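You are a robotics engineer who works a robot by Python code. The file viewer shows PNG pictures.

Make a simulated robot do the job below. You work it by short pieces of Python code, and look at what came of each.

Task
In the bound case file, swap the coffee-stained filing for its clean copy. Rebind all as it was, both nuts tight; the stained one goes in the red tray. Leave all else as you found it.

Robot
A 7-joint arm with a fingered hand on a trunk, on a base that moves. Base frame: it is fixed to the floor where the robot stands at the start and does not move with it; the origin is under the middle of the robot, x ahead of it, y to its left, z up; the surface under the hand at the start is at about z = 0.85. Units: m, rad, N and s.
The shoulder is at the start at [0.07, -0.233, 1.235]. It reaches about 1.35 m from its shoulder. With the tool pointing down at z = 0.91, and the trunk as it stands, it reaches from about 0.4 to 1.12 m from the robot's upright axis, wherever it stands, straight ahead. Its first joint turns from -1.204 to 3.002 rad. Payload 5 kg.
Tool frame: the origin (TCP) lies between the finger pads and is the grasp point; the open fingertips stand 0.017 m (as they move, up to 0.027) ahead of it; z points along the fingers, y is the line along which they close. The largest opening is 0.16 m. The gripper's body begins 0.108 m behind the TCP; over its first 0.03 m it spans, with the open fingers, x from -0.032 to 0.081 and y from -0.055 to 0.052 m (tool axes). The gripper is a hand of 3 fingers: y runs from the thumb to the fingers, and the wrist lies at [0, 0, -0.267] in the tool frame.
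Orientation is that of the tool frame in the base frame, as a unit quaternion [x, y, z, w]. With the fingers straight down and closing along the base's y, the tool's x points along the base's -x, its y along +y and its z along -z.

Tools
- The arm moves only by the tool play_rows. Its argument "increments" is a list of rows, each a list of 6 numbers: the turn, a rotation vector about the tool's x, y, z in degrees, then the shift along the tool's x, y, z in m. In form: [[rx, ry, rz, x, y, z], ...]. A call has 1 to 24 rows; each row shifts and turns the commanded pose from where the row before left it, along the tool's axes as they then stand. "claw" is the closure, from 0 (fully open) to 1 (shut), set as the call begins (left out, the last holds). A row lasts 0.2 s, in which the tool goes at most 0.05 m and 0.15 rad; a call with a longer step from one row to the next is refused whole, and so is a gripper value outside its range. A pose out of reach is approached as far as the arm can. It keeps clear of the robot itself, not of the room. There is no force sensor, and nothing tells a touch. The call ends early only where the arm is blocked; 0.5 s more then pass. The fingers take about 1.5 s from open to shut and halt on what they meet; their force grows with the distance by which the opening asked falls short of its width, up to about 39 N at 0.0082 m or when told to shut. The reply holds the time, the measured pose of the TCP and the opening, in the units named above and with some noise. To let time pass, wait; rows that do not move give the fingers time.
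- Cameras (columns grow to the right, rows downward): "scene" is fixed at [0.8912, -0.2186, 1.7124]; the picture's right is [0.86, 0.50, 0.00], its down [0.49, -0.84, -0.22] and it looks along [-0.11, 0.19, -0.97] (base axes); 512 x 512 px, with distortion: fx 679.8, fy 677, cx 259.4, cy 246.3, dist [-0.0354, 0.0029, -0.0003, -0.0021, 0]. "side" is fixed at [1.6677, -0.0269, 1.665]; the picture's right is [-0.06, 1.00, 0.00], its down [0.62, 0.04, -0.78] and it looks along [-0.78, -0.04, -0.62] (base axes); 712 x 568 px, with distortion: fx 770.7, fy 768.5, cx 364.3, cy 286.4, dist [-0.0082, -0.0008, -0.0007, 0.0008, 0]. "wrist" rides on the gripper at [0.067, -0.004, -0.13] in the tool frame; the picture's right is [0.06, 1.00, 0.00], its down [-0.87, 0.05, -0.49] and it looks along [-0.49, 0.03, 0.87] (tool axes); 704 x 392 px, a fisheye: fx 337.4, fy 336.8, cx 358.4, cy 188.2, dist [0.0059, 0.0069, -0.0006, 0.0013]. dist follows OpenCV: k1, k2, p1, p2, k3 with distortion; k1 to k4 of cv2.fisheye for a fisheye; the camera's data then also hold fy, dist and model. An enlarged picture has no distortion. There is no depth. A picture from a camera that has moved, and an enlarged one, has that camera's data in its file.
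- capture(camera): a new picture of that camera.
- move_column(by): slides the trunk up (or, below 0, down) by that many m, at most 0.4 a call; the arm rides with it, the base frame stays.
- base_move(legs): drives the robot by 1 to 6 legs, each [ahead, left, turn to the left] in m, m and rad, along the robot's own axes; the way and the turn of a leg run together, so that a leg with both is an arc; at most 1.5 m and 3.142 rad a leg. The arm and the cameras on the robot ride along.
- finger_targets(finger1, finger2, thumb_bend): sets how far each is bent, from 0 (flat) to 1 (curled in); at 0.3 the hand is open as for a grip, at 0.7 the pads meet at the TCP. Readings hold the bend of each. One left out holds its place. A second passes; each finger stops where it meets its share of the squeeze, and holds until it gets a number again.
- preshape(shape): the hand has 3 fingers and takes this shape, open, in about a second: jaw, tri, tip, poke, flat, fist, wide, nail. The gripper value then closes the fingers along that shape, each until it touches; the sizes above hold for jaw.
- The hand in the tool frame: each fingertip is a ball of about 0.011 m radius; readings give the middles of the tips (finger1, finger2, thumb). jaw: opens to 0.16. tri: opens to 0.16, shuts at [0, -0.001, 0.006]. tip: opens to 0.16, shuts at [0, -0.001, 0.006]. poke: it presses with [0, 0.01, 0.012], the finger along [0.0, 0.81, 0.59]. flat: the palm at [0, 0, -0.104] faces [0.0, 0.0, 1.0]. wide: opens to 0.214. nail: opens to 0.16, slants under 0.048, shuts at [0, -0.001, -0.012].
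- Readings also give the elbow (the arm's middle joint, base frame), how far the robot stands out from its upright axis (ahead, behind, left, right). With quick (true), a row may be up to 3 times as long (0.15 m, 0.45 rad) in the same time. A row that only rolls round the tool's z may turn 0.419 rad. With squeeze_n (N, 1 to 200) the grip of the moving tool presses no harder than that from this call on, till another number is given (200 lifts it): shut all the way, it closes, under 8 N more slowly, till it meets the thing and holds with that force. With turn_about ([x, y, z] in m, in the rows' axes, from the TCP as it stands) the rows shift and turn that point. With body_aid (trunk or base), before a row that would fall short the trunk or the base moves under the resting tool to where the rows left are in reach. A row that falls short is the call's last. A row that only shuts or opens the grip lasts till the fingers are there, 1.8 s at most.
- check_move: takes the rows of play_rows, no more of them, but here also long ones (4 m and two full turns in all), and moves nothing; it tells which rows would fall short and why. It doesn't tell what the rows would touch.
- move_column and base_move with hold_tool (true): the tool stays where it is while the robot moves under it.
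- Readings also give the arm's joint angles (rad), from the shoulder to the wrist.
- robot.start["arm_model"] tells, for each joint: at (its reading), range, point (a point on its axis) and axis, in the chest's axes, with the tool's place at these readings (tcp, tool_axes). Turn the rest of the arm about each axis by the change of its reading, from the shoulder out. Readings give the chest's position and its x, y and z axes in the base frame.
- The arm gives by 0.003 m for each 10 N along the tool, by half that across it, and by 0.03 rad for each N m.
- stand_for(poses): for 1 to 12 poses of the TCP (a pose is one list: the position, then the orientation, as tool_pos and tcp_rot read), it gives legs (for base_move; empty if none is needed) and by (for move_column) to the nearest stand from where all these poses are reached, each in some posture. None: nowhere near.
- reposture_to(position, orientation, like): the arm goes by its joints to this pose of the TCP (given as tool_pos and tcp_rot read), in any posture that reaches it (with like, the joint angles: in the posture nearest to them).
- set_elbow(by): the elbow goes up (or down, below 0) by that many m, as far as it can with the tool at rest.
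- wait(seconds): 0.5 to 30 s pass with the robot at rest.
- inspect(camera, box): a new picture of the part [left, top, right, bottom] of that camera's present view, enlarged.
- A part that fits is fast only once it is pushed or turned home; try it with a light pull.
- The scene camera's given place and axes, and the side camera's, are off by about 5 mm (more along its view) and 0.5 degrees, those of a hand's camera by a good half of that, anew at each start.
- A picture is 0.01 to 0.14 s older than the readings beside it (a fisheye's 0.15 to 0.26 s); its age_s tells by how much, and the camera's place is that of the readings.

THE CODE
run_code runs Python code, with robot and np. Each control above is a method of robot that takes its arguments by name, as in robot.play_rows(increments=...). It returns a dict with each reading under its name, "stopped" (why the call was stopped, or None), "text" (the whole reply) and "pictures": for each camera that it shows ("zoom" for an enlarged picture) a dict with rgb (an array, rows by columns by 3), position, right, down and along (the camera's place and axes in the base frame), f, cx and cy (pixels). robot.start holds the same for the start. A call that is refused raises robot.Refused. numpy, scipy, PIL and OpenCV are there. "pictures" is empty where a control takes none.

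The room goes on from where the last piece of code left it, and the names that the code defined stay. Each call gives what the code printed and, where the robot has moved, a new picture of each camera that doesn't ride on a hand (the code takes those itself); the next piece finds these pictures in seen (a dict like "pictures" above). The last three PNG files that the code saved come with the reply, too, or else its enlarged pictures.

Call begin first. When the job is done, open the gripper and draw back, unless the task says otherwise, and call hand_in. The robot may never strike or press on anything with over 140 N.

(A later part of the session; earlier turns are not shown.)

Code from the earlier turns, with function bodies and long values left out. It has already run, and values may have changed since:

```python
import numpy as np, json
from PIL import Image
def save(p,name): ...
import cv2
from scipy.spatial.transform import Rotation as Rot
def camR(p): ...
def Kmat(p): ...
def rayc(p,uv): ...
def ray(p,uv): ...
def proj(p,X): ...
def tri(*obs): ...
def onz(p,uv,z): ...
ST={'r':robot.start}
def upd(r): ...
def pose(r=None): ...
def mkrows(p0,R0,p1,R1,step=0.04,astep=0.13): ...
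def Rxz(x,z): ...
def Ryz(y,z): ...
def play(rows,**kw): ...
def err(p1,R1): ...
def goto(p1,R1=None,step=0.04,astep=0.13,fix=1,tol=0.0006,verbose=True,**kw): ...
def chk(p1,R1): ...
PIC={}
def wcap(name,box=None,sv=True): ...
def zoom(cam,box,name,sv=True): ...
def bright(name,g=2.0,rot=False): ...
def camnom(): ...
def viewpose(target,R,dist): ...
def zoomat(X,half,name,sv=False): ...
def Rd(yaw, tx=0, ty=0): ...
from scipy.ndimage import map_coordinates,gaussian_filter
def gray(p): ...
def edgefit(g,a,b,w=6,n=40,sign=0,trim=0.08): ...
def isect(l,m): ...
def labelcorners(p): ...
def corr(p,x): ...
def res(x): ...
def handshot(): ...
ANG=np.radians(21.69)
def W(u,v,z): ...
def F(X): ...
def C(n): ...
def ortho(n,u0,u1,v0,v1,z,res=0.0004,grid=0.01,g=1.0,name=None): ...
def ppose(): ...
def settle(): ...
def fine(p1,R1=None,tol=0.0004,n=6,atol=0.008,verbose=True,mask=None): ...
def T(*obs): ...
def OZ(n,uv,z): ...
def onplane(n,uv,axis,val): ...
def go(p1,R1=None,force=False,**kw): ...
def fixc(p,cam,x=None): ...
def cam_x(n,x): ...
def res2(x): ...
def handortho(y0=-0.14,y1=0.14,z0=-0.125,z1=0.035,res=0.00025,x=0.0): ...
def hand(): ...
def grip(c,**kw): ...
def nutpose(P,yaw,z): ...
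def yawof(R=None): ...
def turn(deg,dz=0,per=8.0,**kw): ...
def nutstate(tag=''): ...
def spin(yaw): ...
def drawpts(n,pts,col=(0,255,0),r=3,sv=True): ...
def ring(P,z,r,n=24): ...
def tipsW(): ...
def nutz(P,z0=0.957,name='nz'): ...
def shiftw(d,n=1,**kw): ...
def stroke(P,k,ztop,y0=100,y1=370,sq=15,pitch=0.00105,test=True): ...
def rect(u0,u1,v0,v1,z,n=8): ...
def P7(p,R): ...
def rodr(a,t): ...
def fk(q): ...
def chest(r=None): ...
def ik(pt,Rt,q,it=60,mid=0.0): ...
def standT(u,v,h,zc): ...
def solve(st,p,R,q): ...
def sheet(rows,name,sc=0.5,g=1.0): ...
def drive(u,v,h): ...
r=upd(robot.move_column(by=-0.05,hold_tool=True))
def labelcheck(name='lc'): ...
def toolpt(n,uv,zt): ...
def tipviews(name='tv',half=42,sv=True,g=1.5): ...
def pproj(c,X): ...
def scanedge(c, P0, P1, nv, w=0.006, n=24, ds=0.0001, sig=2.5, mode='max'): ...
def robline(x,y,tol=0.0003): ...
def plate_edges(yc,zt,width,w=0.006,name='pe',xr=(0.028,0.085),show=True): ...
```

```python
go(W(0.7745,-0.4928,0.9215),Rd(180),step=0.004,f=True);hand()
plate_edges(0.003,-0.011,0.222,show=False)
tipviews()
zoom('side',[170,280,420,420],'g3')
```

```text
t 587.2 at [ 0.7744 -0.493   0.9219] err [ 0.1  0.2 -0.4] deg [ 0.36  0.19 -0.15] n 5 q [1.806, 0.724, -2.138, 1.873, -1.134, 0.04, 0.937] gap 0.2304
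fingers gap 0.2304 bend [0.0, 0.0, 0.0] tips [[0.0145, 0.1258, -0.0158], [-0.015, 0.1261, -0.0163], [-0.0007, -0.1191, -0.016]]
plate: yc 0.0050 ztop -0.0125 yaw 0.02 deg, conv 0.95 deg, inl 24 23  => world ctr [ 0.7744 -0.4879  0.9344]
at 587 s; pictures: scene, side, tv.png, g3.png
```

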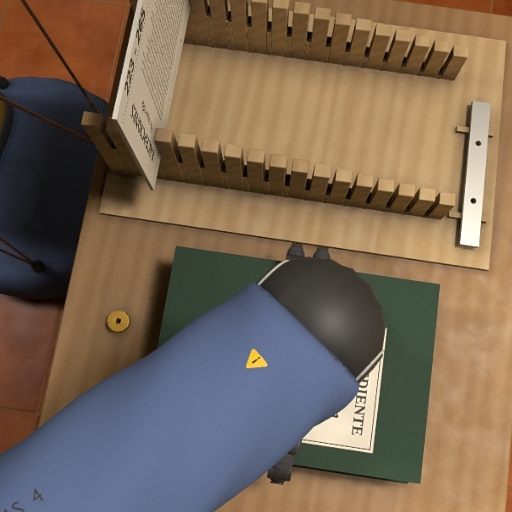

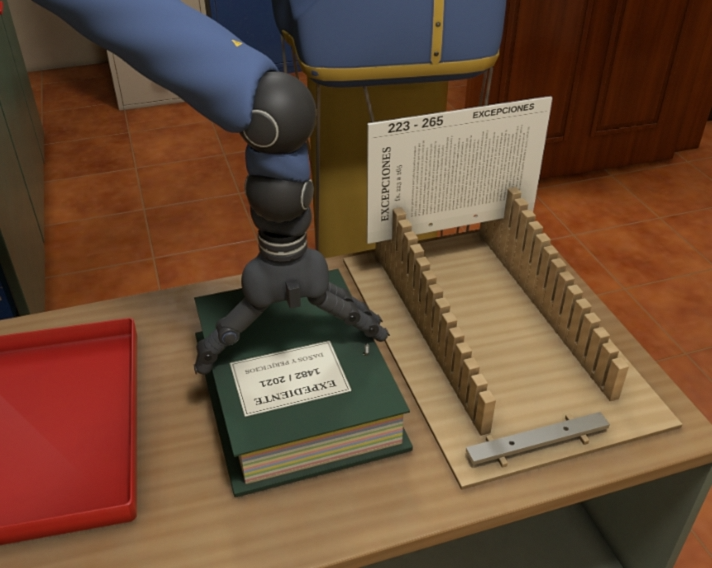

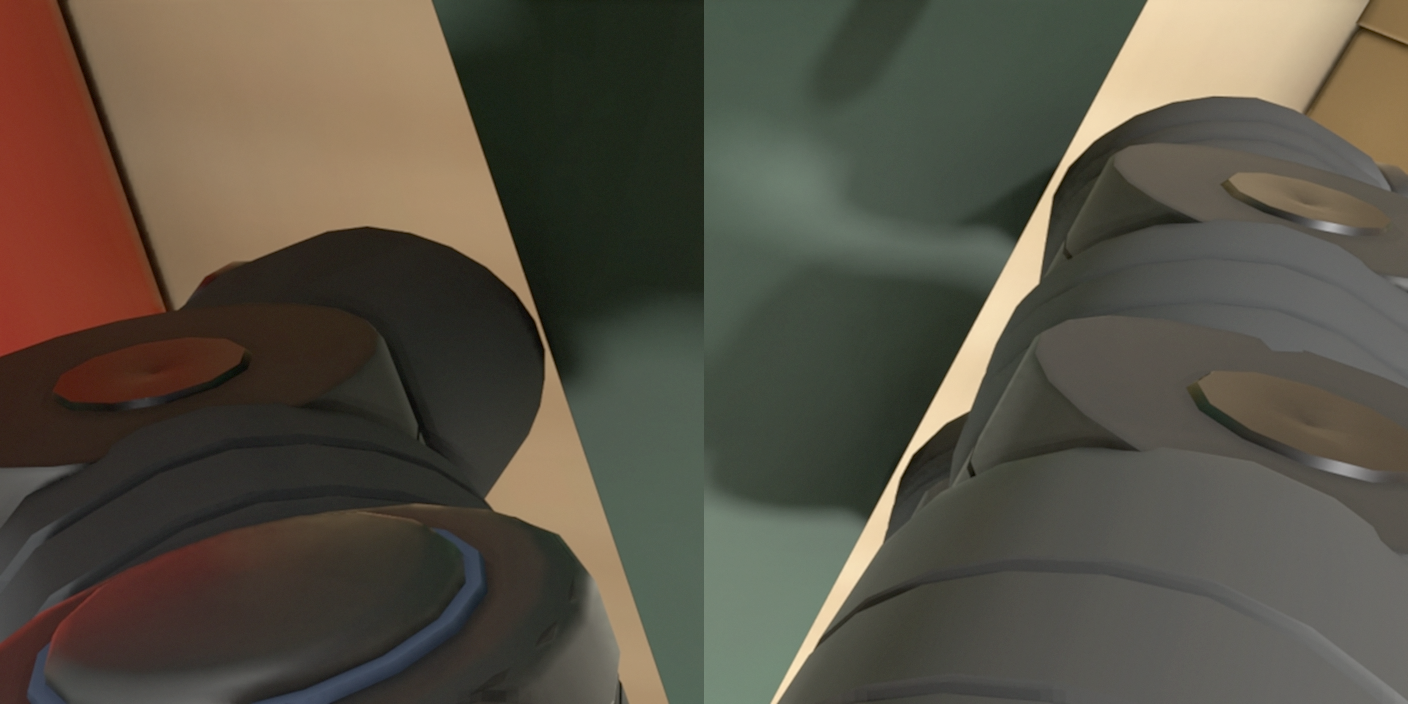

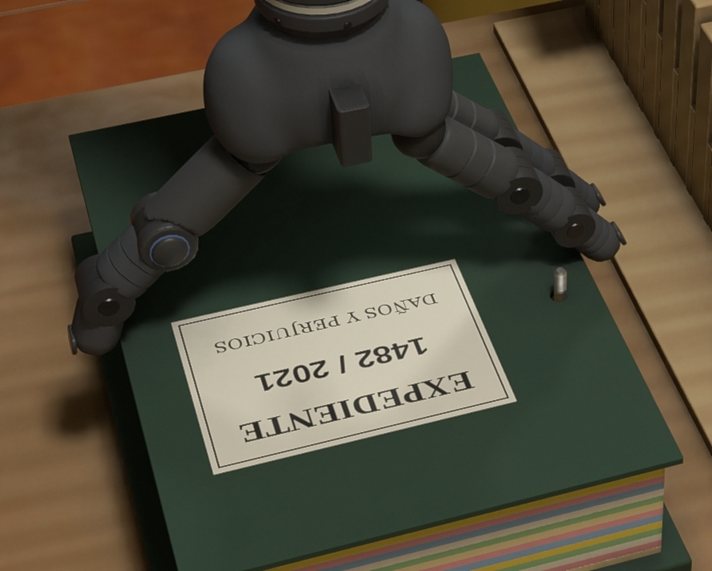

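```python
shiftw([0,0.0005,-0.002]);print(F(pose()[0]));hand()
upd(robot.finger_targets(finger1=0.25,finger2=0.25));settle();hand();print(F(pose()[0]))
plate_edges(0.003,-0.013,0.222,show=False)
tipviews()
shiftw([0,0,0.007],4);hand();print(F(pose()[0]))
plate_edges(0.003,-0.011,0.222,show=False)
zoom('side',[170,280,430,490],'g3')
```

```text
[ 0.7749 -0.4911  0.9196]
fingers gap 0.2309 bend [0.0, 0.0, 0.0] tips [[0.0145, 0.1258, -0.0158], [-0.015, 0.1261, -0.0163], [0.0, -0.1197, -0.0162]]
fingers gap 0.2283 bend [0.04, 0.04, 0.0] tips [[0.0143, 0.1214, -0.0133], [-0.0144, 0.122, -0.0134], [0.0, -0.1197, -0.0162]]
[ 0.7753 -0.4887  0.9217]
plate: yc -0.0006 ztop -0.0124 yaw 0.08 deg, conv 0.97 deg, inl 24 23  => world ctr [ 0.7753 -0.4893  0.9341]
fingers gap 0.2253 bend [0.05, 0.05, 0.0] tips [[0.0154, 0.1208, -0.0117], [-0.0151, 0.1212, -0.0108], [-0.0006, -0.1181, -0.0154]]
[ 0.7745 -0.4903  0.9267]
plate: yc 0.0012 ztop -0.0075 yaw -0.03 deg, conv 0.96 deg, inl 24 24  => world ctr [ 0.7745 -0.489   0.9342]
at 592 s; pictures: scene, side, tv.png, g3.png
```

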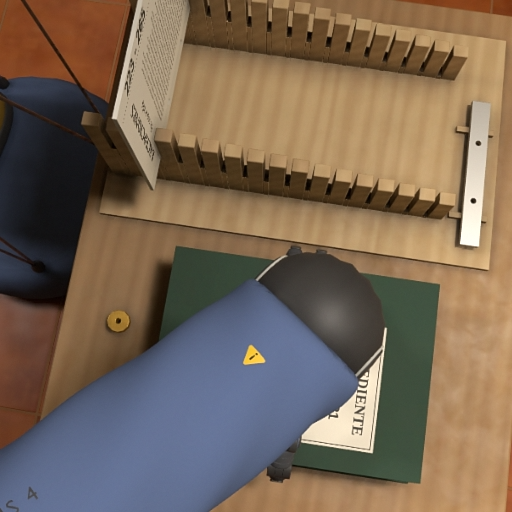

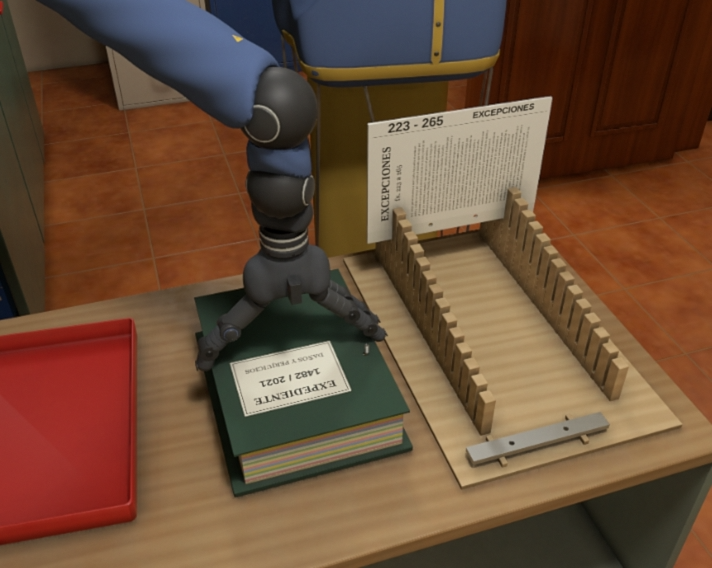

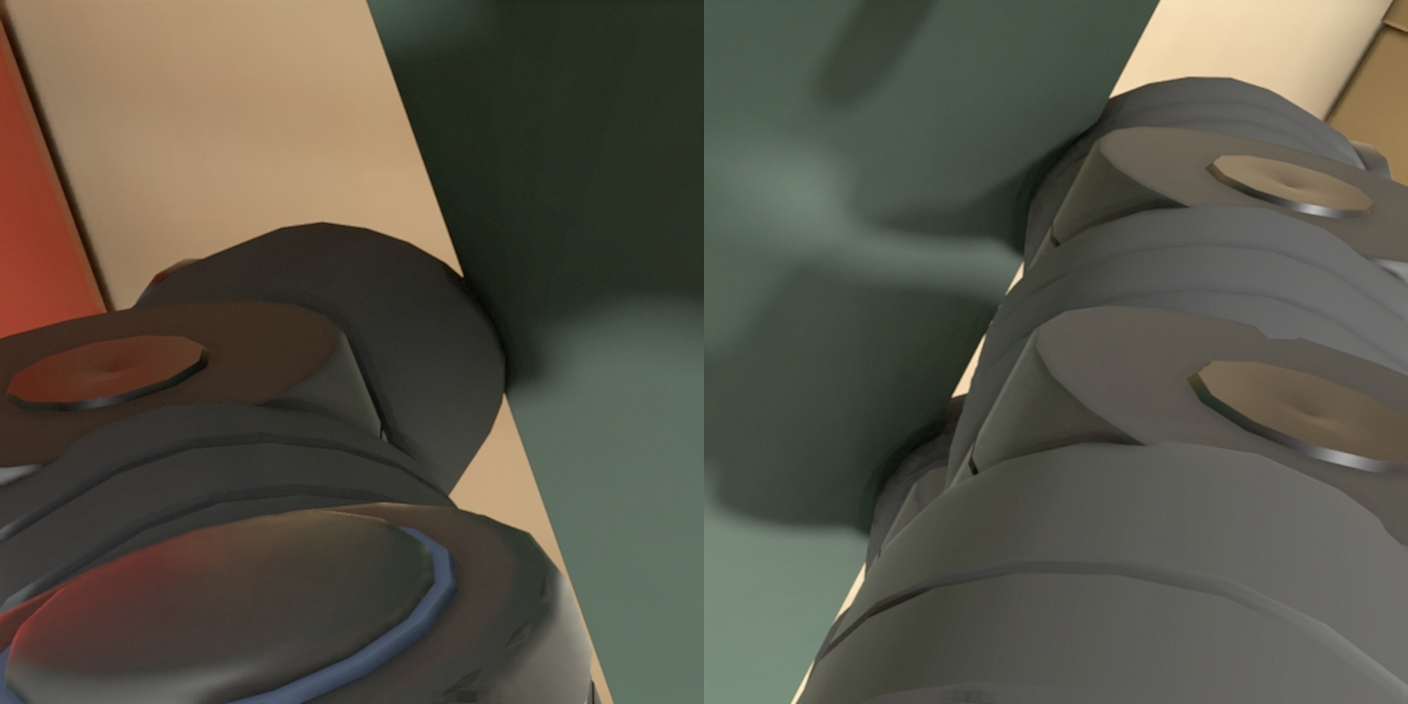

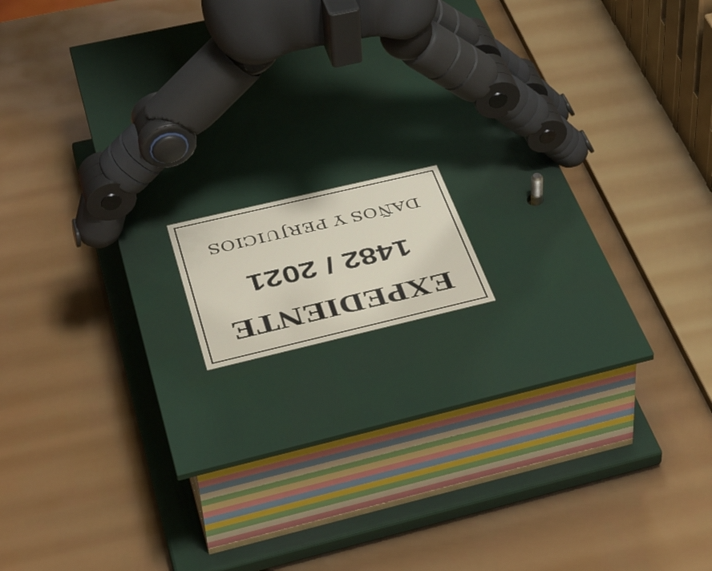

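```python
def sidetips(name='st',half=30):
    p,R=ppose();t=np.array([p+R@x for x in ST['r']['fingertips']]);ims=[]
    for k in(2,1):
        c0=proj(C('D0'),t[k])[0];zoom('side',[c0[0]-half*1.25,c0[1]-half,c0[0]+half*1.25,c0[1]+half],name+str(k),False);c=C(name+str(k))
        im=((np.asarray(c['rgb'])/255.)**0.55*255).astype(np.uint8);q=pproj(c,t[k])[0];r=0.011*c['f']/((t[k]-c['position'])@c['along'])
        cv2.circle(im,(int(q[0]),int(q[1])),int(r),(0,255,0),1)
        for v in(-0.601,-0.3775):
            for x in pproj(c,np.array([W(u,v,0.9322) for u in np.arange(0.7,0.86,0.01)])):cv2.circle(im,(int(x[0]),int(x[1])),2,(255,255,0),-1)
        ims.append(im);print(F(t[k]))
    Image.fromarray(np.hstack(ims)).save(name+'.png')
sidetips();tipviews()
```

```text
[ 0.7752 -0.6083  0.9425]
[ 0.7895 -0.369   0.9371]
at 592 s; pictures: st.png, tv.png
```

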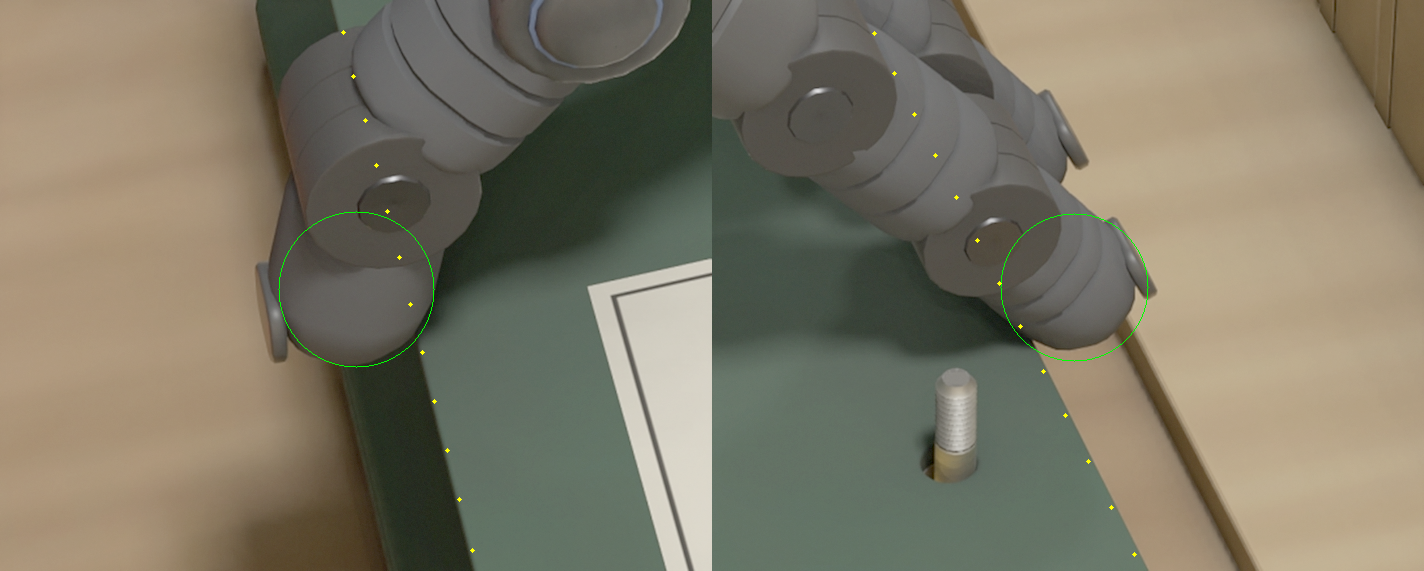

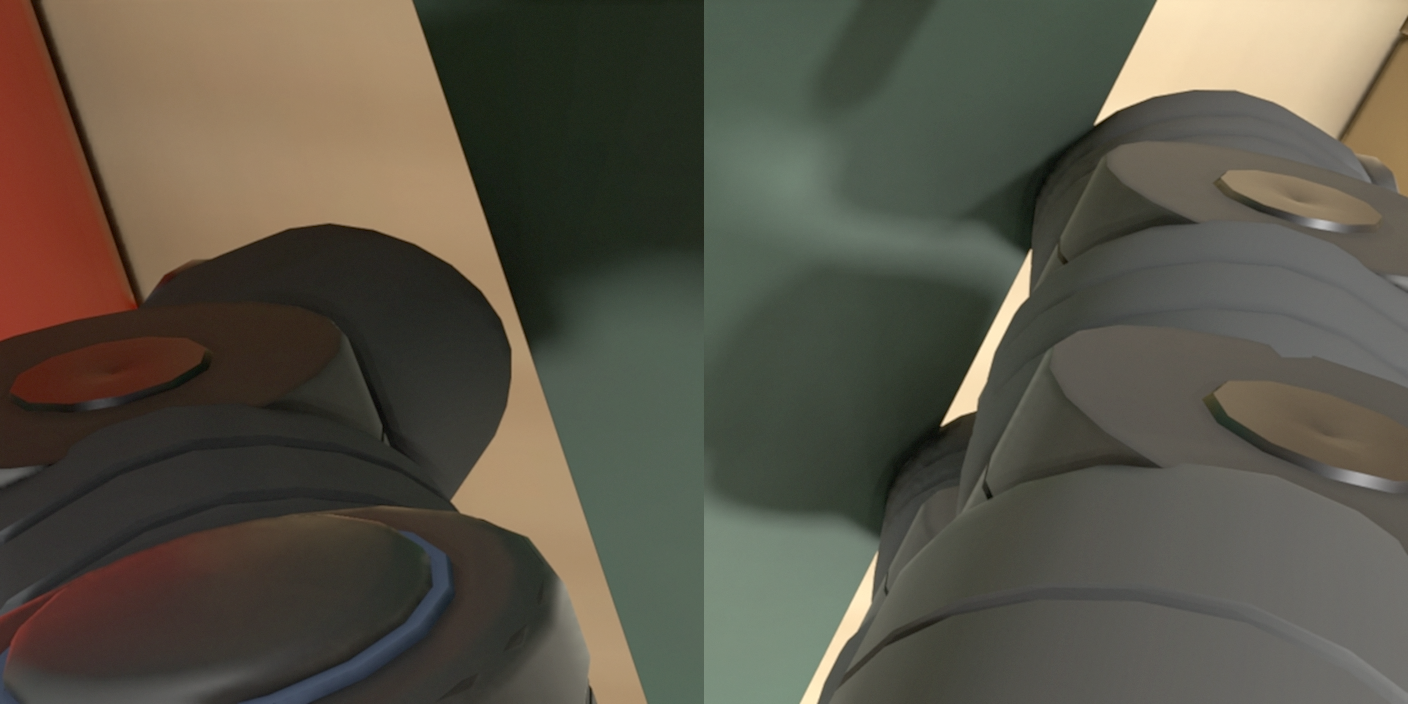

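```python
upd(robot.finger_targets(finger1=0,finger2=0));settle();hand()
def tiltR(R,deg): return R@Rot.from_euler('x',deg,degrees=True).as_matrix()
Rc=tiltR(Rd(180),-1.0);print(F(Rc[:,1]))
TH=np.array([0,-0.119,-0.016])
def bythumb(u,v,z,R): return W(u,v,z)-R@TH
go(bythumb(0.7745,-0.6128,0.940,Rc),Rc,step=0.004,f=True)
go(bythumb(0.7745,-0.6128,0.9335,Rc),Rc,step=0.002,f=True);hand()
plate_edges(0.004,-0.013,0.225,show=False)
sidetips();tipviews()
```

```text
fingers gap 0.2286 bend [0.02, 0.02, 0.0] tips [[0.015, 0.1239, -0.0145], [-0.015, 0.1236, -0.0149], [-0.0006, -0.1181, -0.0154]]
[0.     0.9998 0.0175]
t 600.5 at [ 0.775  -0.4927  0.9252] err [-0.5 -0.8  0.9] deg [ 0.01 -0.27  0.14] n 5 q [1.805, 0.74, -2.126, 1.869, -1.133, 0.059, 0.925] gap 0.2286
t 607.9 at [ 0.7753 -0.4929  0.9199] err [-0.8 -0.6 -0.3] deg [ 0.37  0.17 -0.  ] n 5 q [1.796, 0.737, -2.126, 1.873, -1.129, 0.04, 0.927] gap 0.2337
fingers gap 0.2337 bend [0.0, 0.0, 0.0] tips [[0.0157, 0.1288, -0.0185], [-0.0144, 0.1254, -0.0161], [-0.0001, -0.1193, -0.0159]]
plate: yc 0.0023 ztop -0.0125 yaw 0.01 deg, conv 1.25 deg, inl 24 23  => world ctr [ 0.7753 -0.4908  0.9324]
[ 0.7754 -0.6124  0.9345]
[ 0.7896 -0.3677  0.9374]
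at 608 s; pictures: scene, side, st.png, tv.png
```

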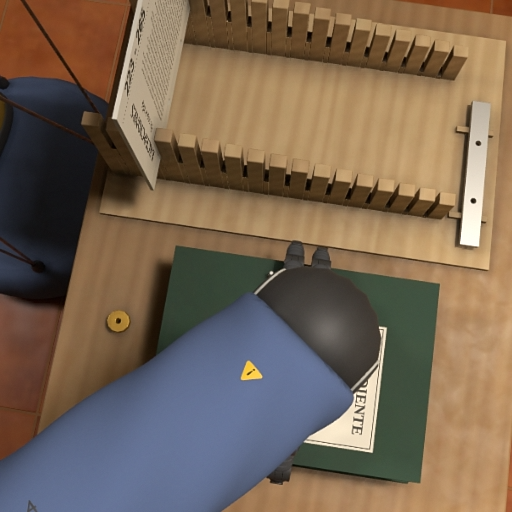

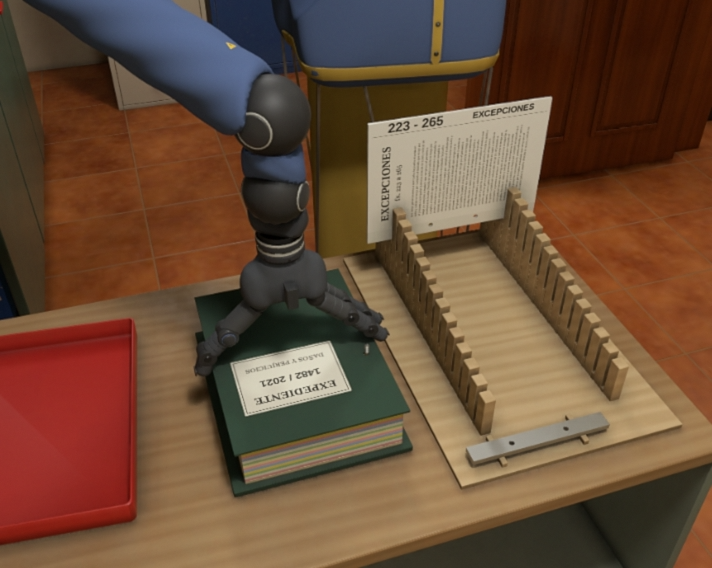

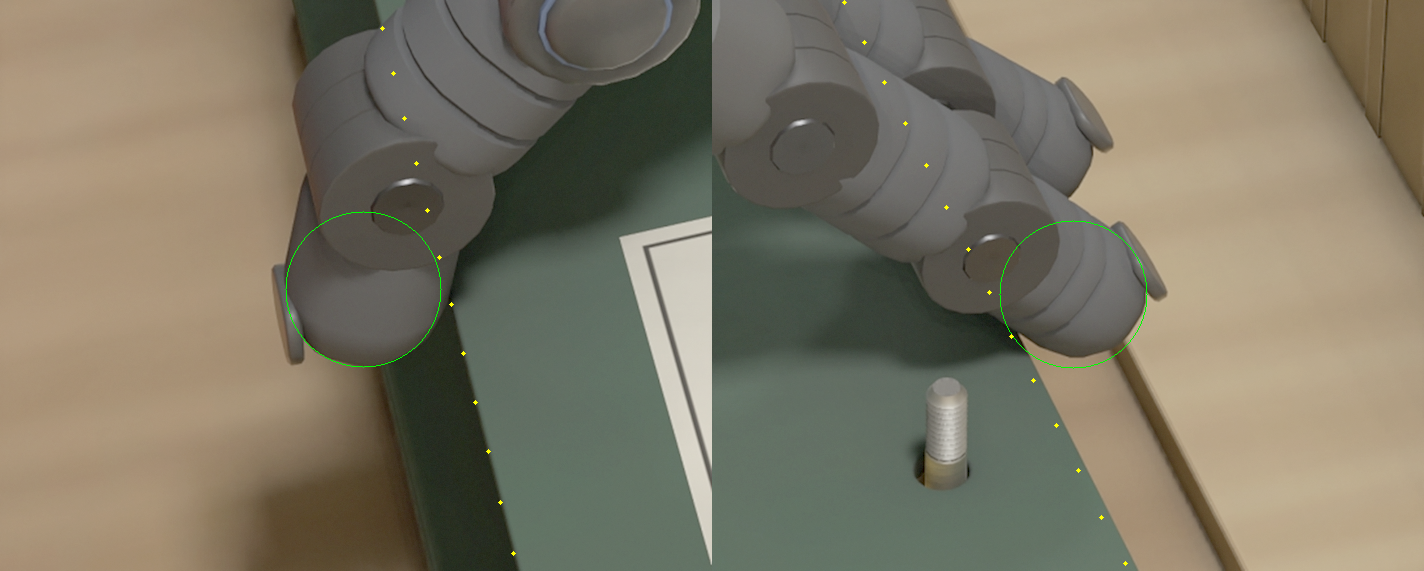

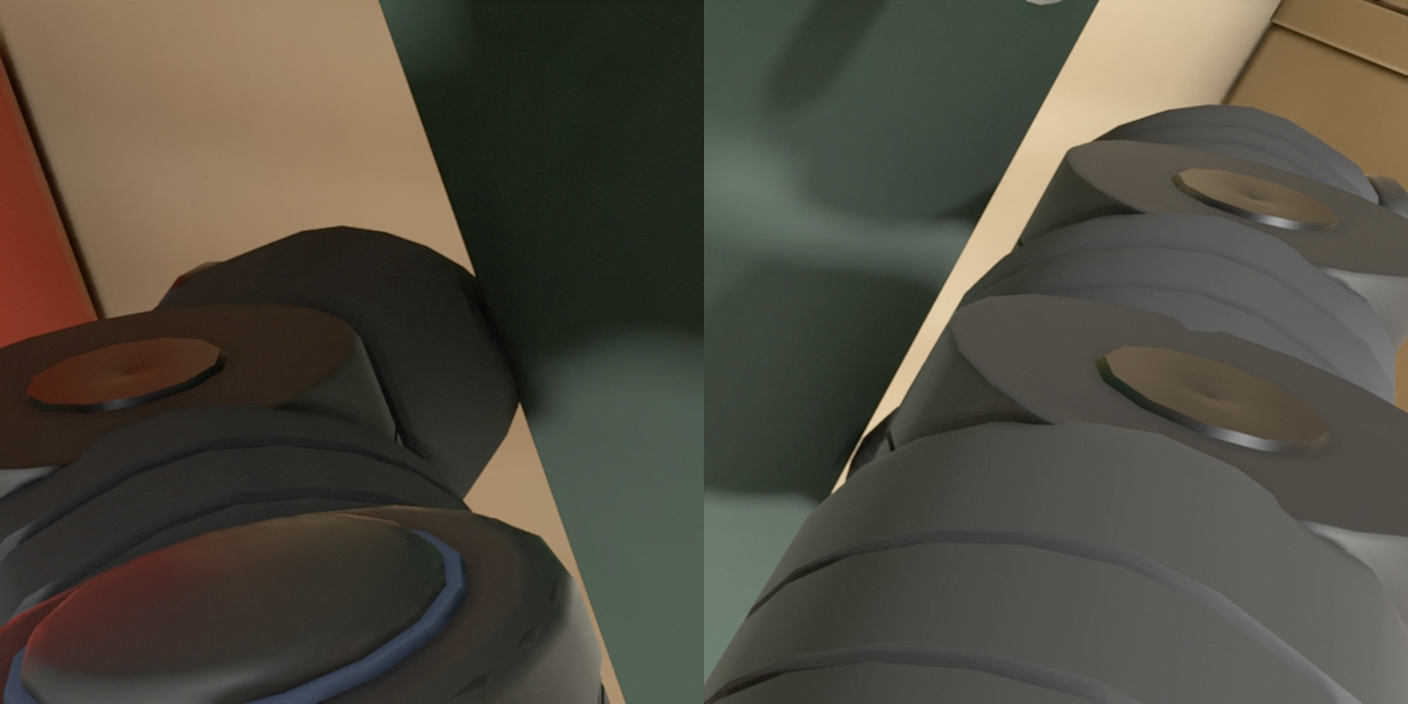

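```python
grip(0.15,squeeze_n=12);print(F(pose()[0]))
plate_edges(0.002,-0.012,0.225,show=False)
for i in range(3):
    shiftw([0,0,0.003],3);hand();print(F(pose()[0]))
    plate_edges(0.002,-0.010,0.225,show=False)
sidetips();tipviews()
```

```text
wide gap 0.2137 bend [0.05, 0.05, 0.0] tips [[0.0144, 0.1219, -0.0146], [-0.0154, 0.1213, -0.0142], [-0.0004, -0.1203, -0.0164]]
[ 0.7751 -0.4897  0.9204]
plate: yc -0.0007 ztop -0.0118 yaw 0.08 deg, conv 1.36 deg, inl 24 24  => world ctr [ 0.775  -0.4905  0.9321]
wide gap 0.2137 bend [0.05, 0.06, 0.0] tips [[0.0155, 0.1209, -0.0131], [-0.0149, 0.1202, -0.0126], [0.0005, -0.1176, -0.0148]]
[ 0.7742 -0.4906  0.9241]
plate: yc -0.0001 ztop -0.0074 yaw 0.10 deg, conv 1.28 deg, inl 24 24  => world ctr [ 0.7742 -0.4908  0.9315]
wide gap 0.2135 bend [0.08, 0.07, 0.0] tips [[0.0152, 0.1176, -0.012], [-0.0147, 0.1191, -0.0117], [-0.0001, -0.117, -0.0138]]
[ 0.7747 -0.4913  0.926 ]
plate: yc 0.0007 ztop -0.0057 yaw -0.33 deg, conv 0.65 deg, inl 24 21  => world ctr [ 0.7746 -0.4907  0.9317]
wide gap 0.2127 bend [0.09, 0.09, 0.0] tips [[0.0156, 0.1173, -0.0107], [-0.0153, 0.1182, -0.0108], [0.0001, -0.1162, -0.0128]]
[ 0.7745 -0.4924  0.928 ]
plate: yc 0.0024 ztop -0.0037 yaw -0.13 deg, conv 1.05 deg, inl 24 24  => world ctr [ 0.7744 -0.49    0.9317]
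[ 0.7746 -0.6088  0.9384]
[ 0.7894 -0.3744  0.9413]
at 614 s; pictures: scene, side, st.png, tv.png
```

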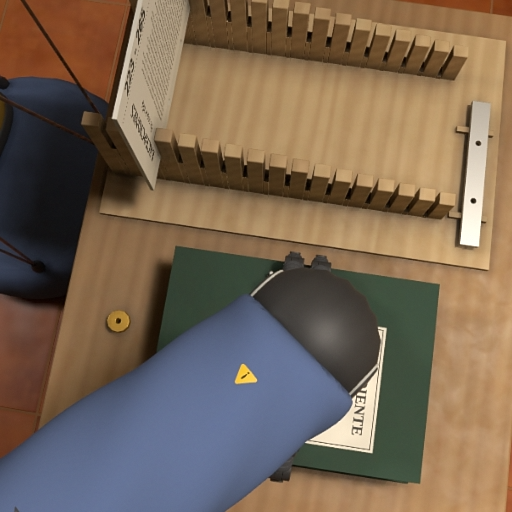

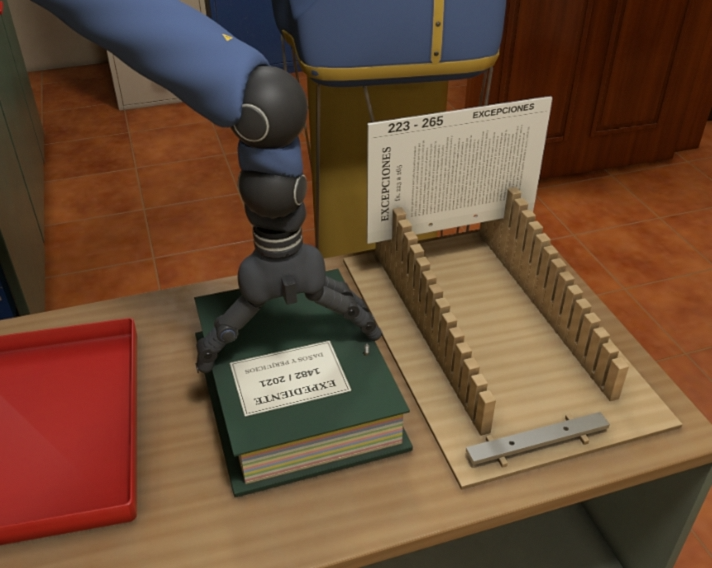

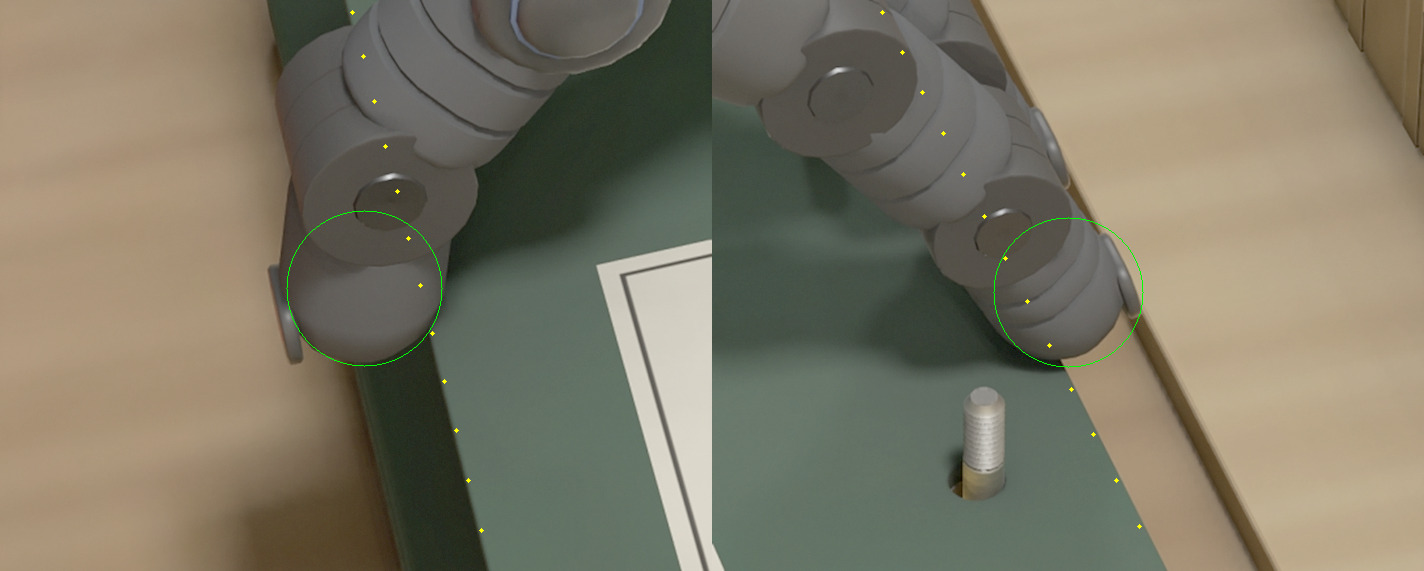

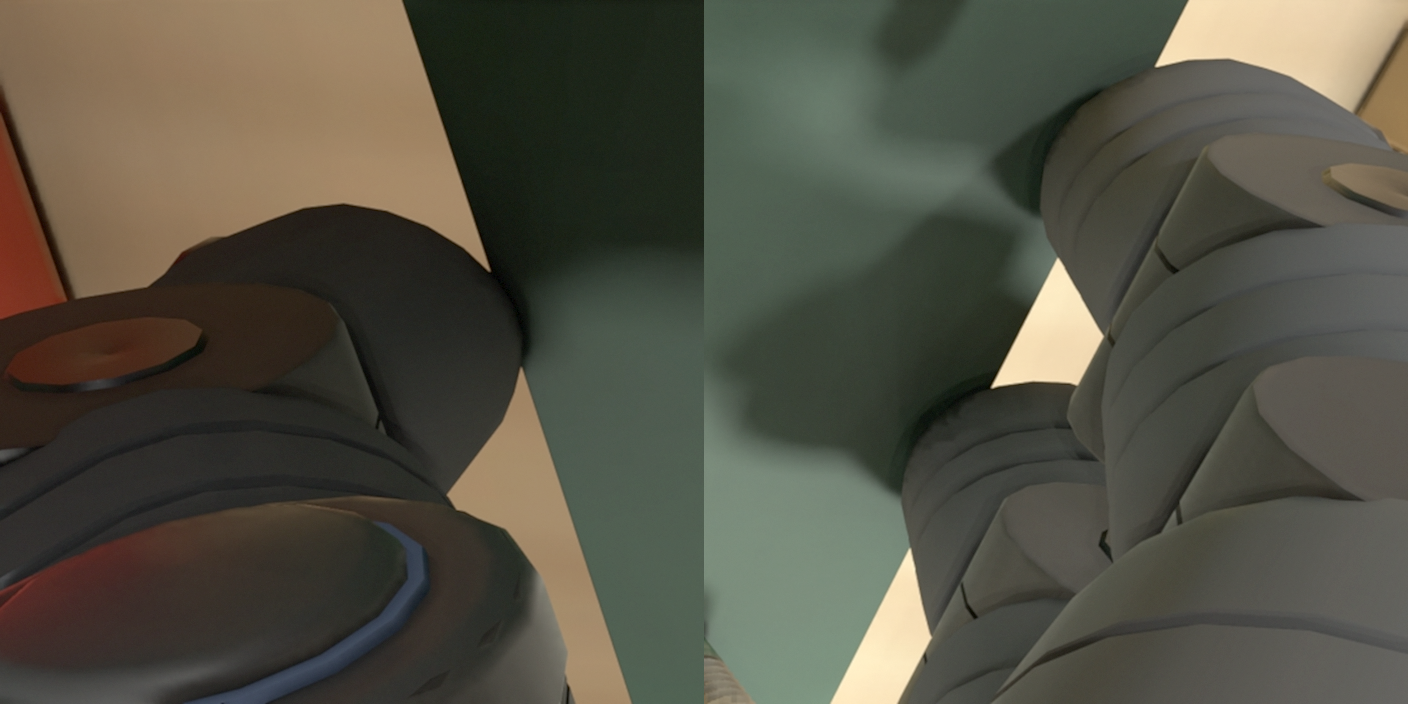

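```python
shiftw([0,0,0.01],3)
upd(robot.preshape(shape='wide'));upd(robot.finger_targets(finger1=0,finger2=0));settle();hand()
go(W(0.7745,-0.4928,0.96),Rc)
Rt=tiltR(Rd(180),-12.0)
go(bythumb(0.7745,-0.618,0.96,Rt),Rt)
go(bythumb(0.7745,-0.616,0.931,Rt),Rt,step=0.01,f=True)
def thumbW(): p,R=ppose();return F(p+R@ST['r']['fingertips'][2])
def coverz(name='cz'):
    zoom('side',[205,425,275,495],name,False);return PIC[name]
print(thumbW());coverz('cz0')
for i in range(4):
    shiftw([0,0.002,0],2);print(thumbW(),ST['r']['fingertips'][2],F(pose()[0]))
coverz('cz1');sidetips()
for i in range(2):
    shiftw([0,0,0.004],3);print(thumbW(),ST['r']['fingertips'][2],F(pose()[0]))
coverz('cz2');upd(robot.wait(seconds=4));coverz('cz3');print(thumbW())
sheet([['cz0','cz1'],['cz2','cz3']],'cz',sc=0.7,g=1.6)
sidetips('st2')
```

```text
fingers gap 0.2282 bend [0.01, 0.0, 0.0] tips [[0.0153, 0.1232, -0.0141], [-0.0146, 0.1262, -0.0162], [0.0005, -0.1193, -0.0147]]
t 619.3 at [ 0.7743 -0.4941  0.9592] err [0.2 1.3 0.8] deg [-0.23 -0.35  0.01] q [1.847, 0.749, -2.11, 1.887, -1.168, 0.096, 0.929] gap 0.2292
t 620.8 at [ 0.7735 -0.4983  0.9694] err [ 1.  -0.  -0.3] deg [ 0.02  0.32 -0.06] q [1.834, 0.853, -2.082, 1.869, -1.072, 0.208, 0.831] gap 0.2316
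t 627.8 at [ 0.7742 -0.4958  0.9392] err [ 0.3 -0.4  0.9] deg [ 0.08 -0.21  0.07] n 5 q [1.787, 0.845, -2.082, 1.848, -1.047, 0.183, 0.824] gap 0.2316
[ 0.7735 -0.6156  0.9289]
[ 0.7736 -0.6127  0.9296] [0.0005, -0.1193, -0.0147] [ 0.7743 -0.493   0.94  ]
[ 0.7749 -0.6139  0.9312] [0.0005, -0.1193, -0.0147] [ 0.7758 -0.4941  0.9416]
[ 0.7748 -0.6115  0.932 ] [-0.0001, -0.1204, -0.0167] [ 0.7749 -0.4903  0.9408]
[ 0.7742 -0.6101  0.9317] [-0.0001, -0.1204, -0.0167] [ 0.7743 -0.4889  0.9403]
[ 0.7742 -0.6101  0.9317]
[ 0.7893 -0.3688  0.9822]
[ 0.775  -0.6102  0.9349] [-0.0001, -0.1204, -0.0167] [ 0.7752 -0.4889  0.9435]
[ 0.7746 -0.6077  0.9387] [-0.0001, -0.1188, -0.0148] [ 0.7748 -0.4885  0.9489]
[ 0.7746 -0.6077  0.9388]
[ 0.7746 -0.6077  0.9388]
[ 0.7899 -0.3684  0.991 ]
at 640 s; pictures: scene, side, st.png, cz.png, st2.png
```

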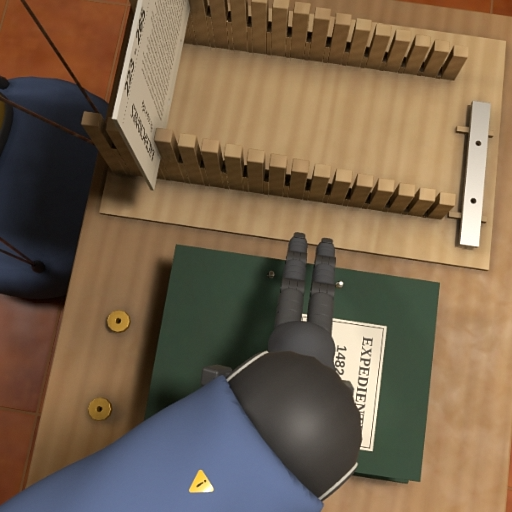

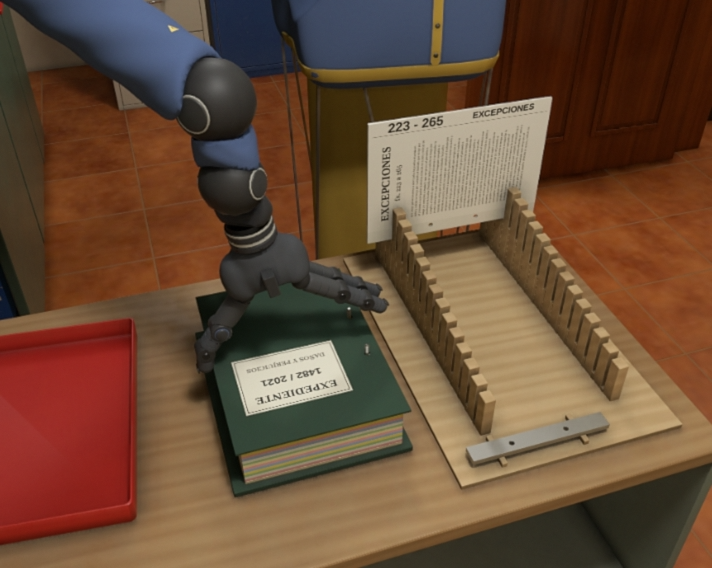

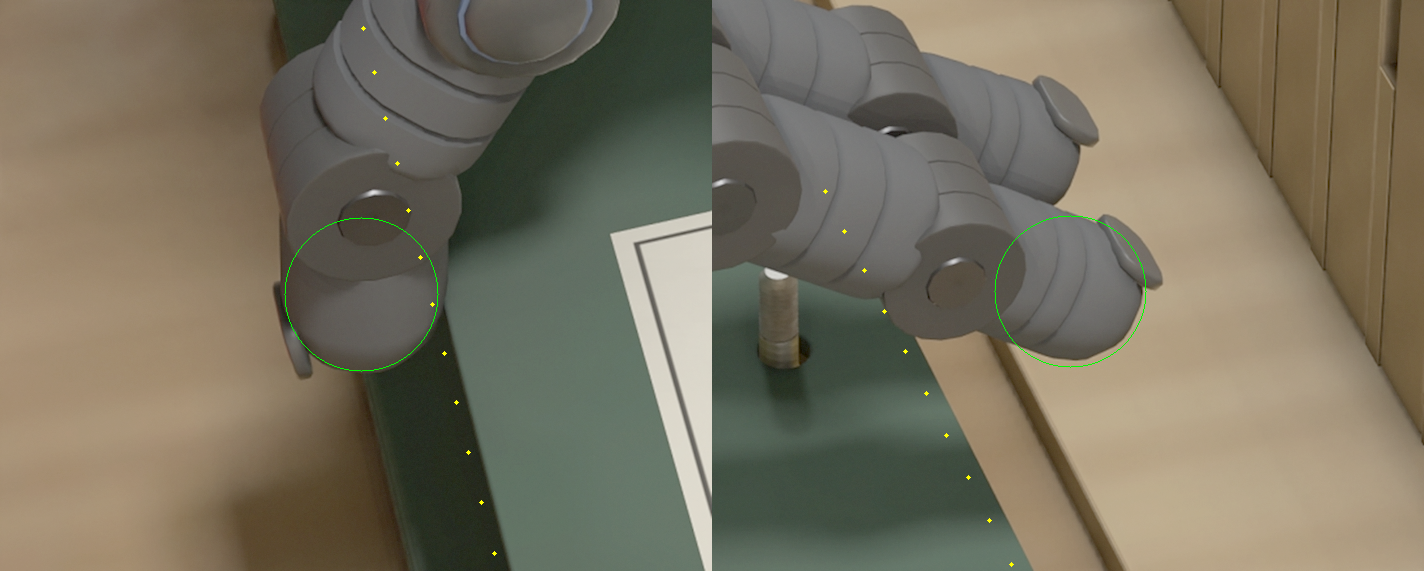

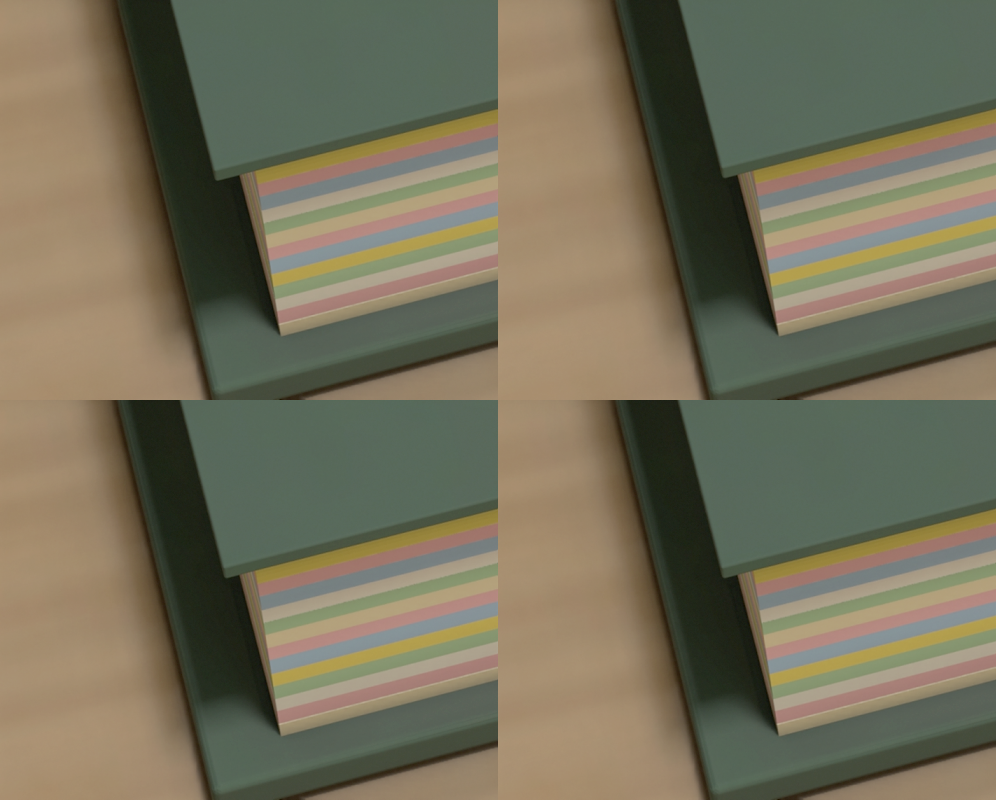

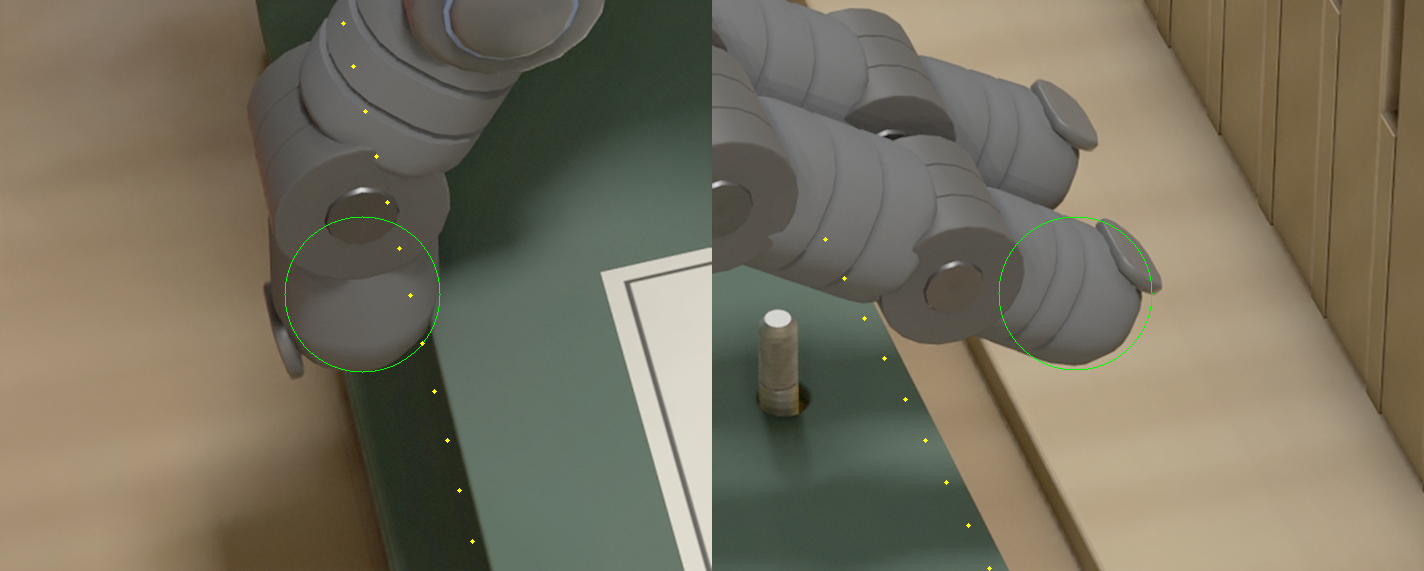

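```python
shiftw([0,-0.004,0],2)
go(bythumb(0.7745,-0.6115,0.9308,Rt),Rt,step=0.004,f=True);print(thumbW())
for i in range(4):
    shiftw([0,0.0015,0],2);print(thumbW(),ST['r']['fingertips'][2],F(pose()[0]))
coverz('cz1')
for i in range(3):
    shiftw([0,0,0.003],3);print(thumbW(),ST['r']['fingertips'][2],F(pose()[0]))
coverz('cz2');upd(robot.wait(seconds=4));coverz('cz3');print(thumbW())
sheet([['cz0','cz1'],['cz2','cz3']],'cz',sc=0.7,g=1.6)
sidetips('st2')
```

```text
t 648.7 at [ 0.7751 -0.4905  0.9401] err [-0.6 -1.3 -0.2] deg [ 0.12 -0.19  0.17] n 5 q [1.799, 0.838, -2.091, 1.857, -1.044, 0.187, 0.838] gap 0.2328
[ 0.7748 -0.6098  0.9301]
[ 0.7746 -0.6093  0.9304] [-0.0001, -0.1188, -0.0148] [ 0.7747 -0.49    0.9405]
[ 0.7744 -0.6083  0.9305] [0.0, -0.1191, -0.0148] [ 0.7747 -0.4887  0.9408]
[ 0.7732 -0.6102  0.9291] [0.0001, -0.1204, -0.016] [ 0.7739 -0.4891  0.9383]
[ 0.7727 -0.61    0.9307] [0.0004, -0.1211, -0.017] [ 0.7733 -0.488   0.9391]
[ 0.7746 -0.6094  0.9332] [0.0004, -0.1211, -0.017] [ 0.7756 -0.4874  0.942 ]
[ 0.7731 -0.61    0.9365] [0.0004, -0.1211, -0.017] [ 0.774  -0.488   0.9454]
[ 0.7746 -0.6092  0.9386] [-0.0001, -0.1218, -0.0169] [ 0.7752 -0.4865  0.9477]
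[ 0.7746 -0.6092  0.9387]
[ 0.7746 -0.6092  0.9387]
[ 0.7905 -0.3666  0.9901]
at 662 s; pictures: scene, side, cz.png, st2.png
```

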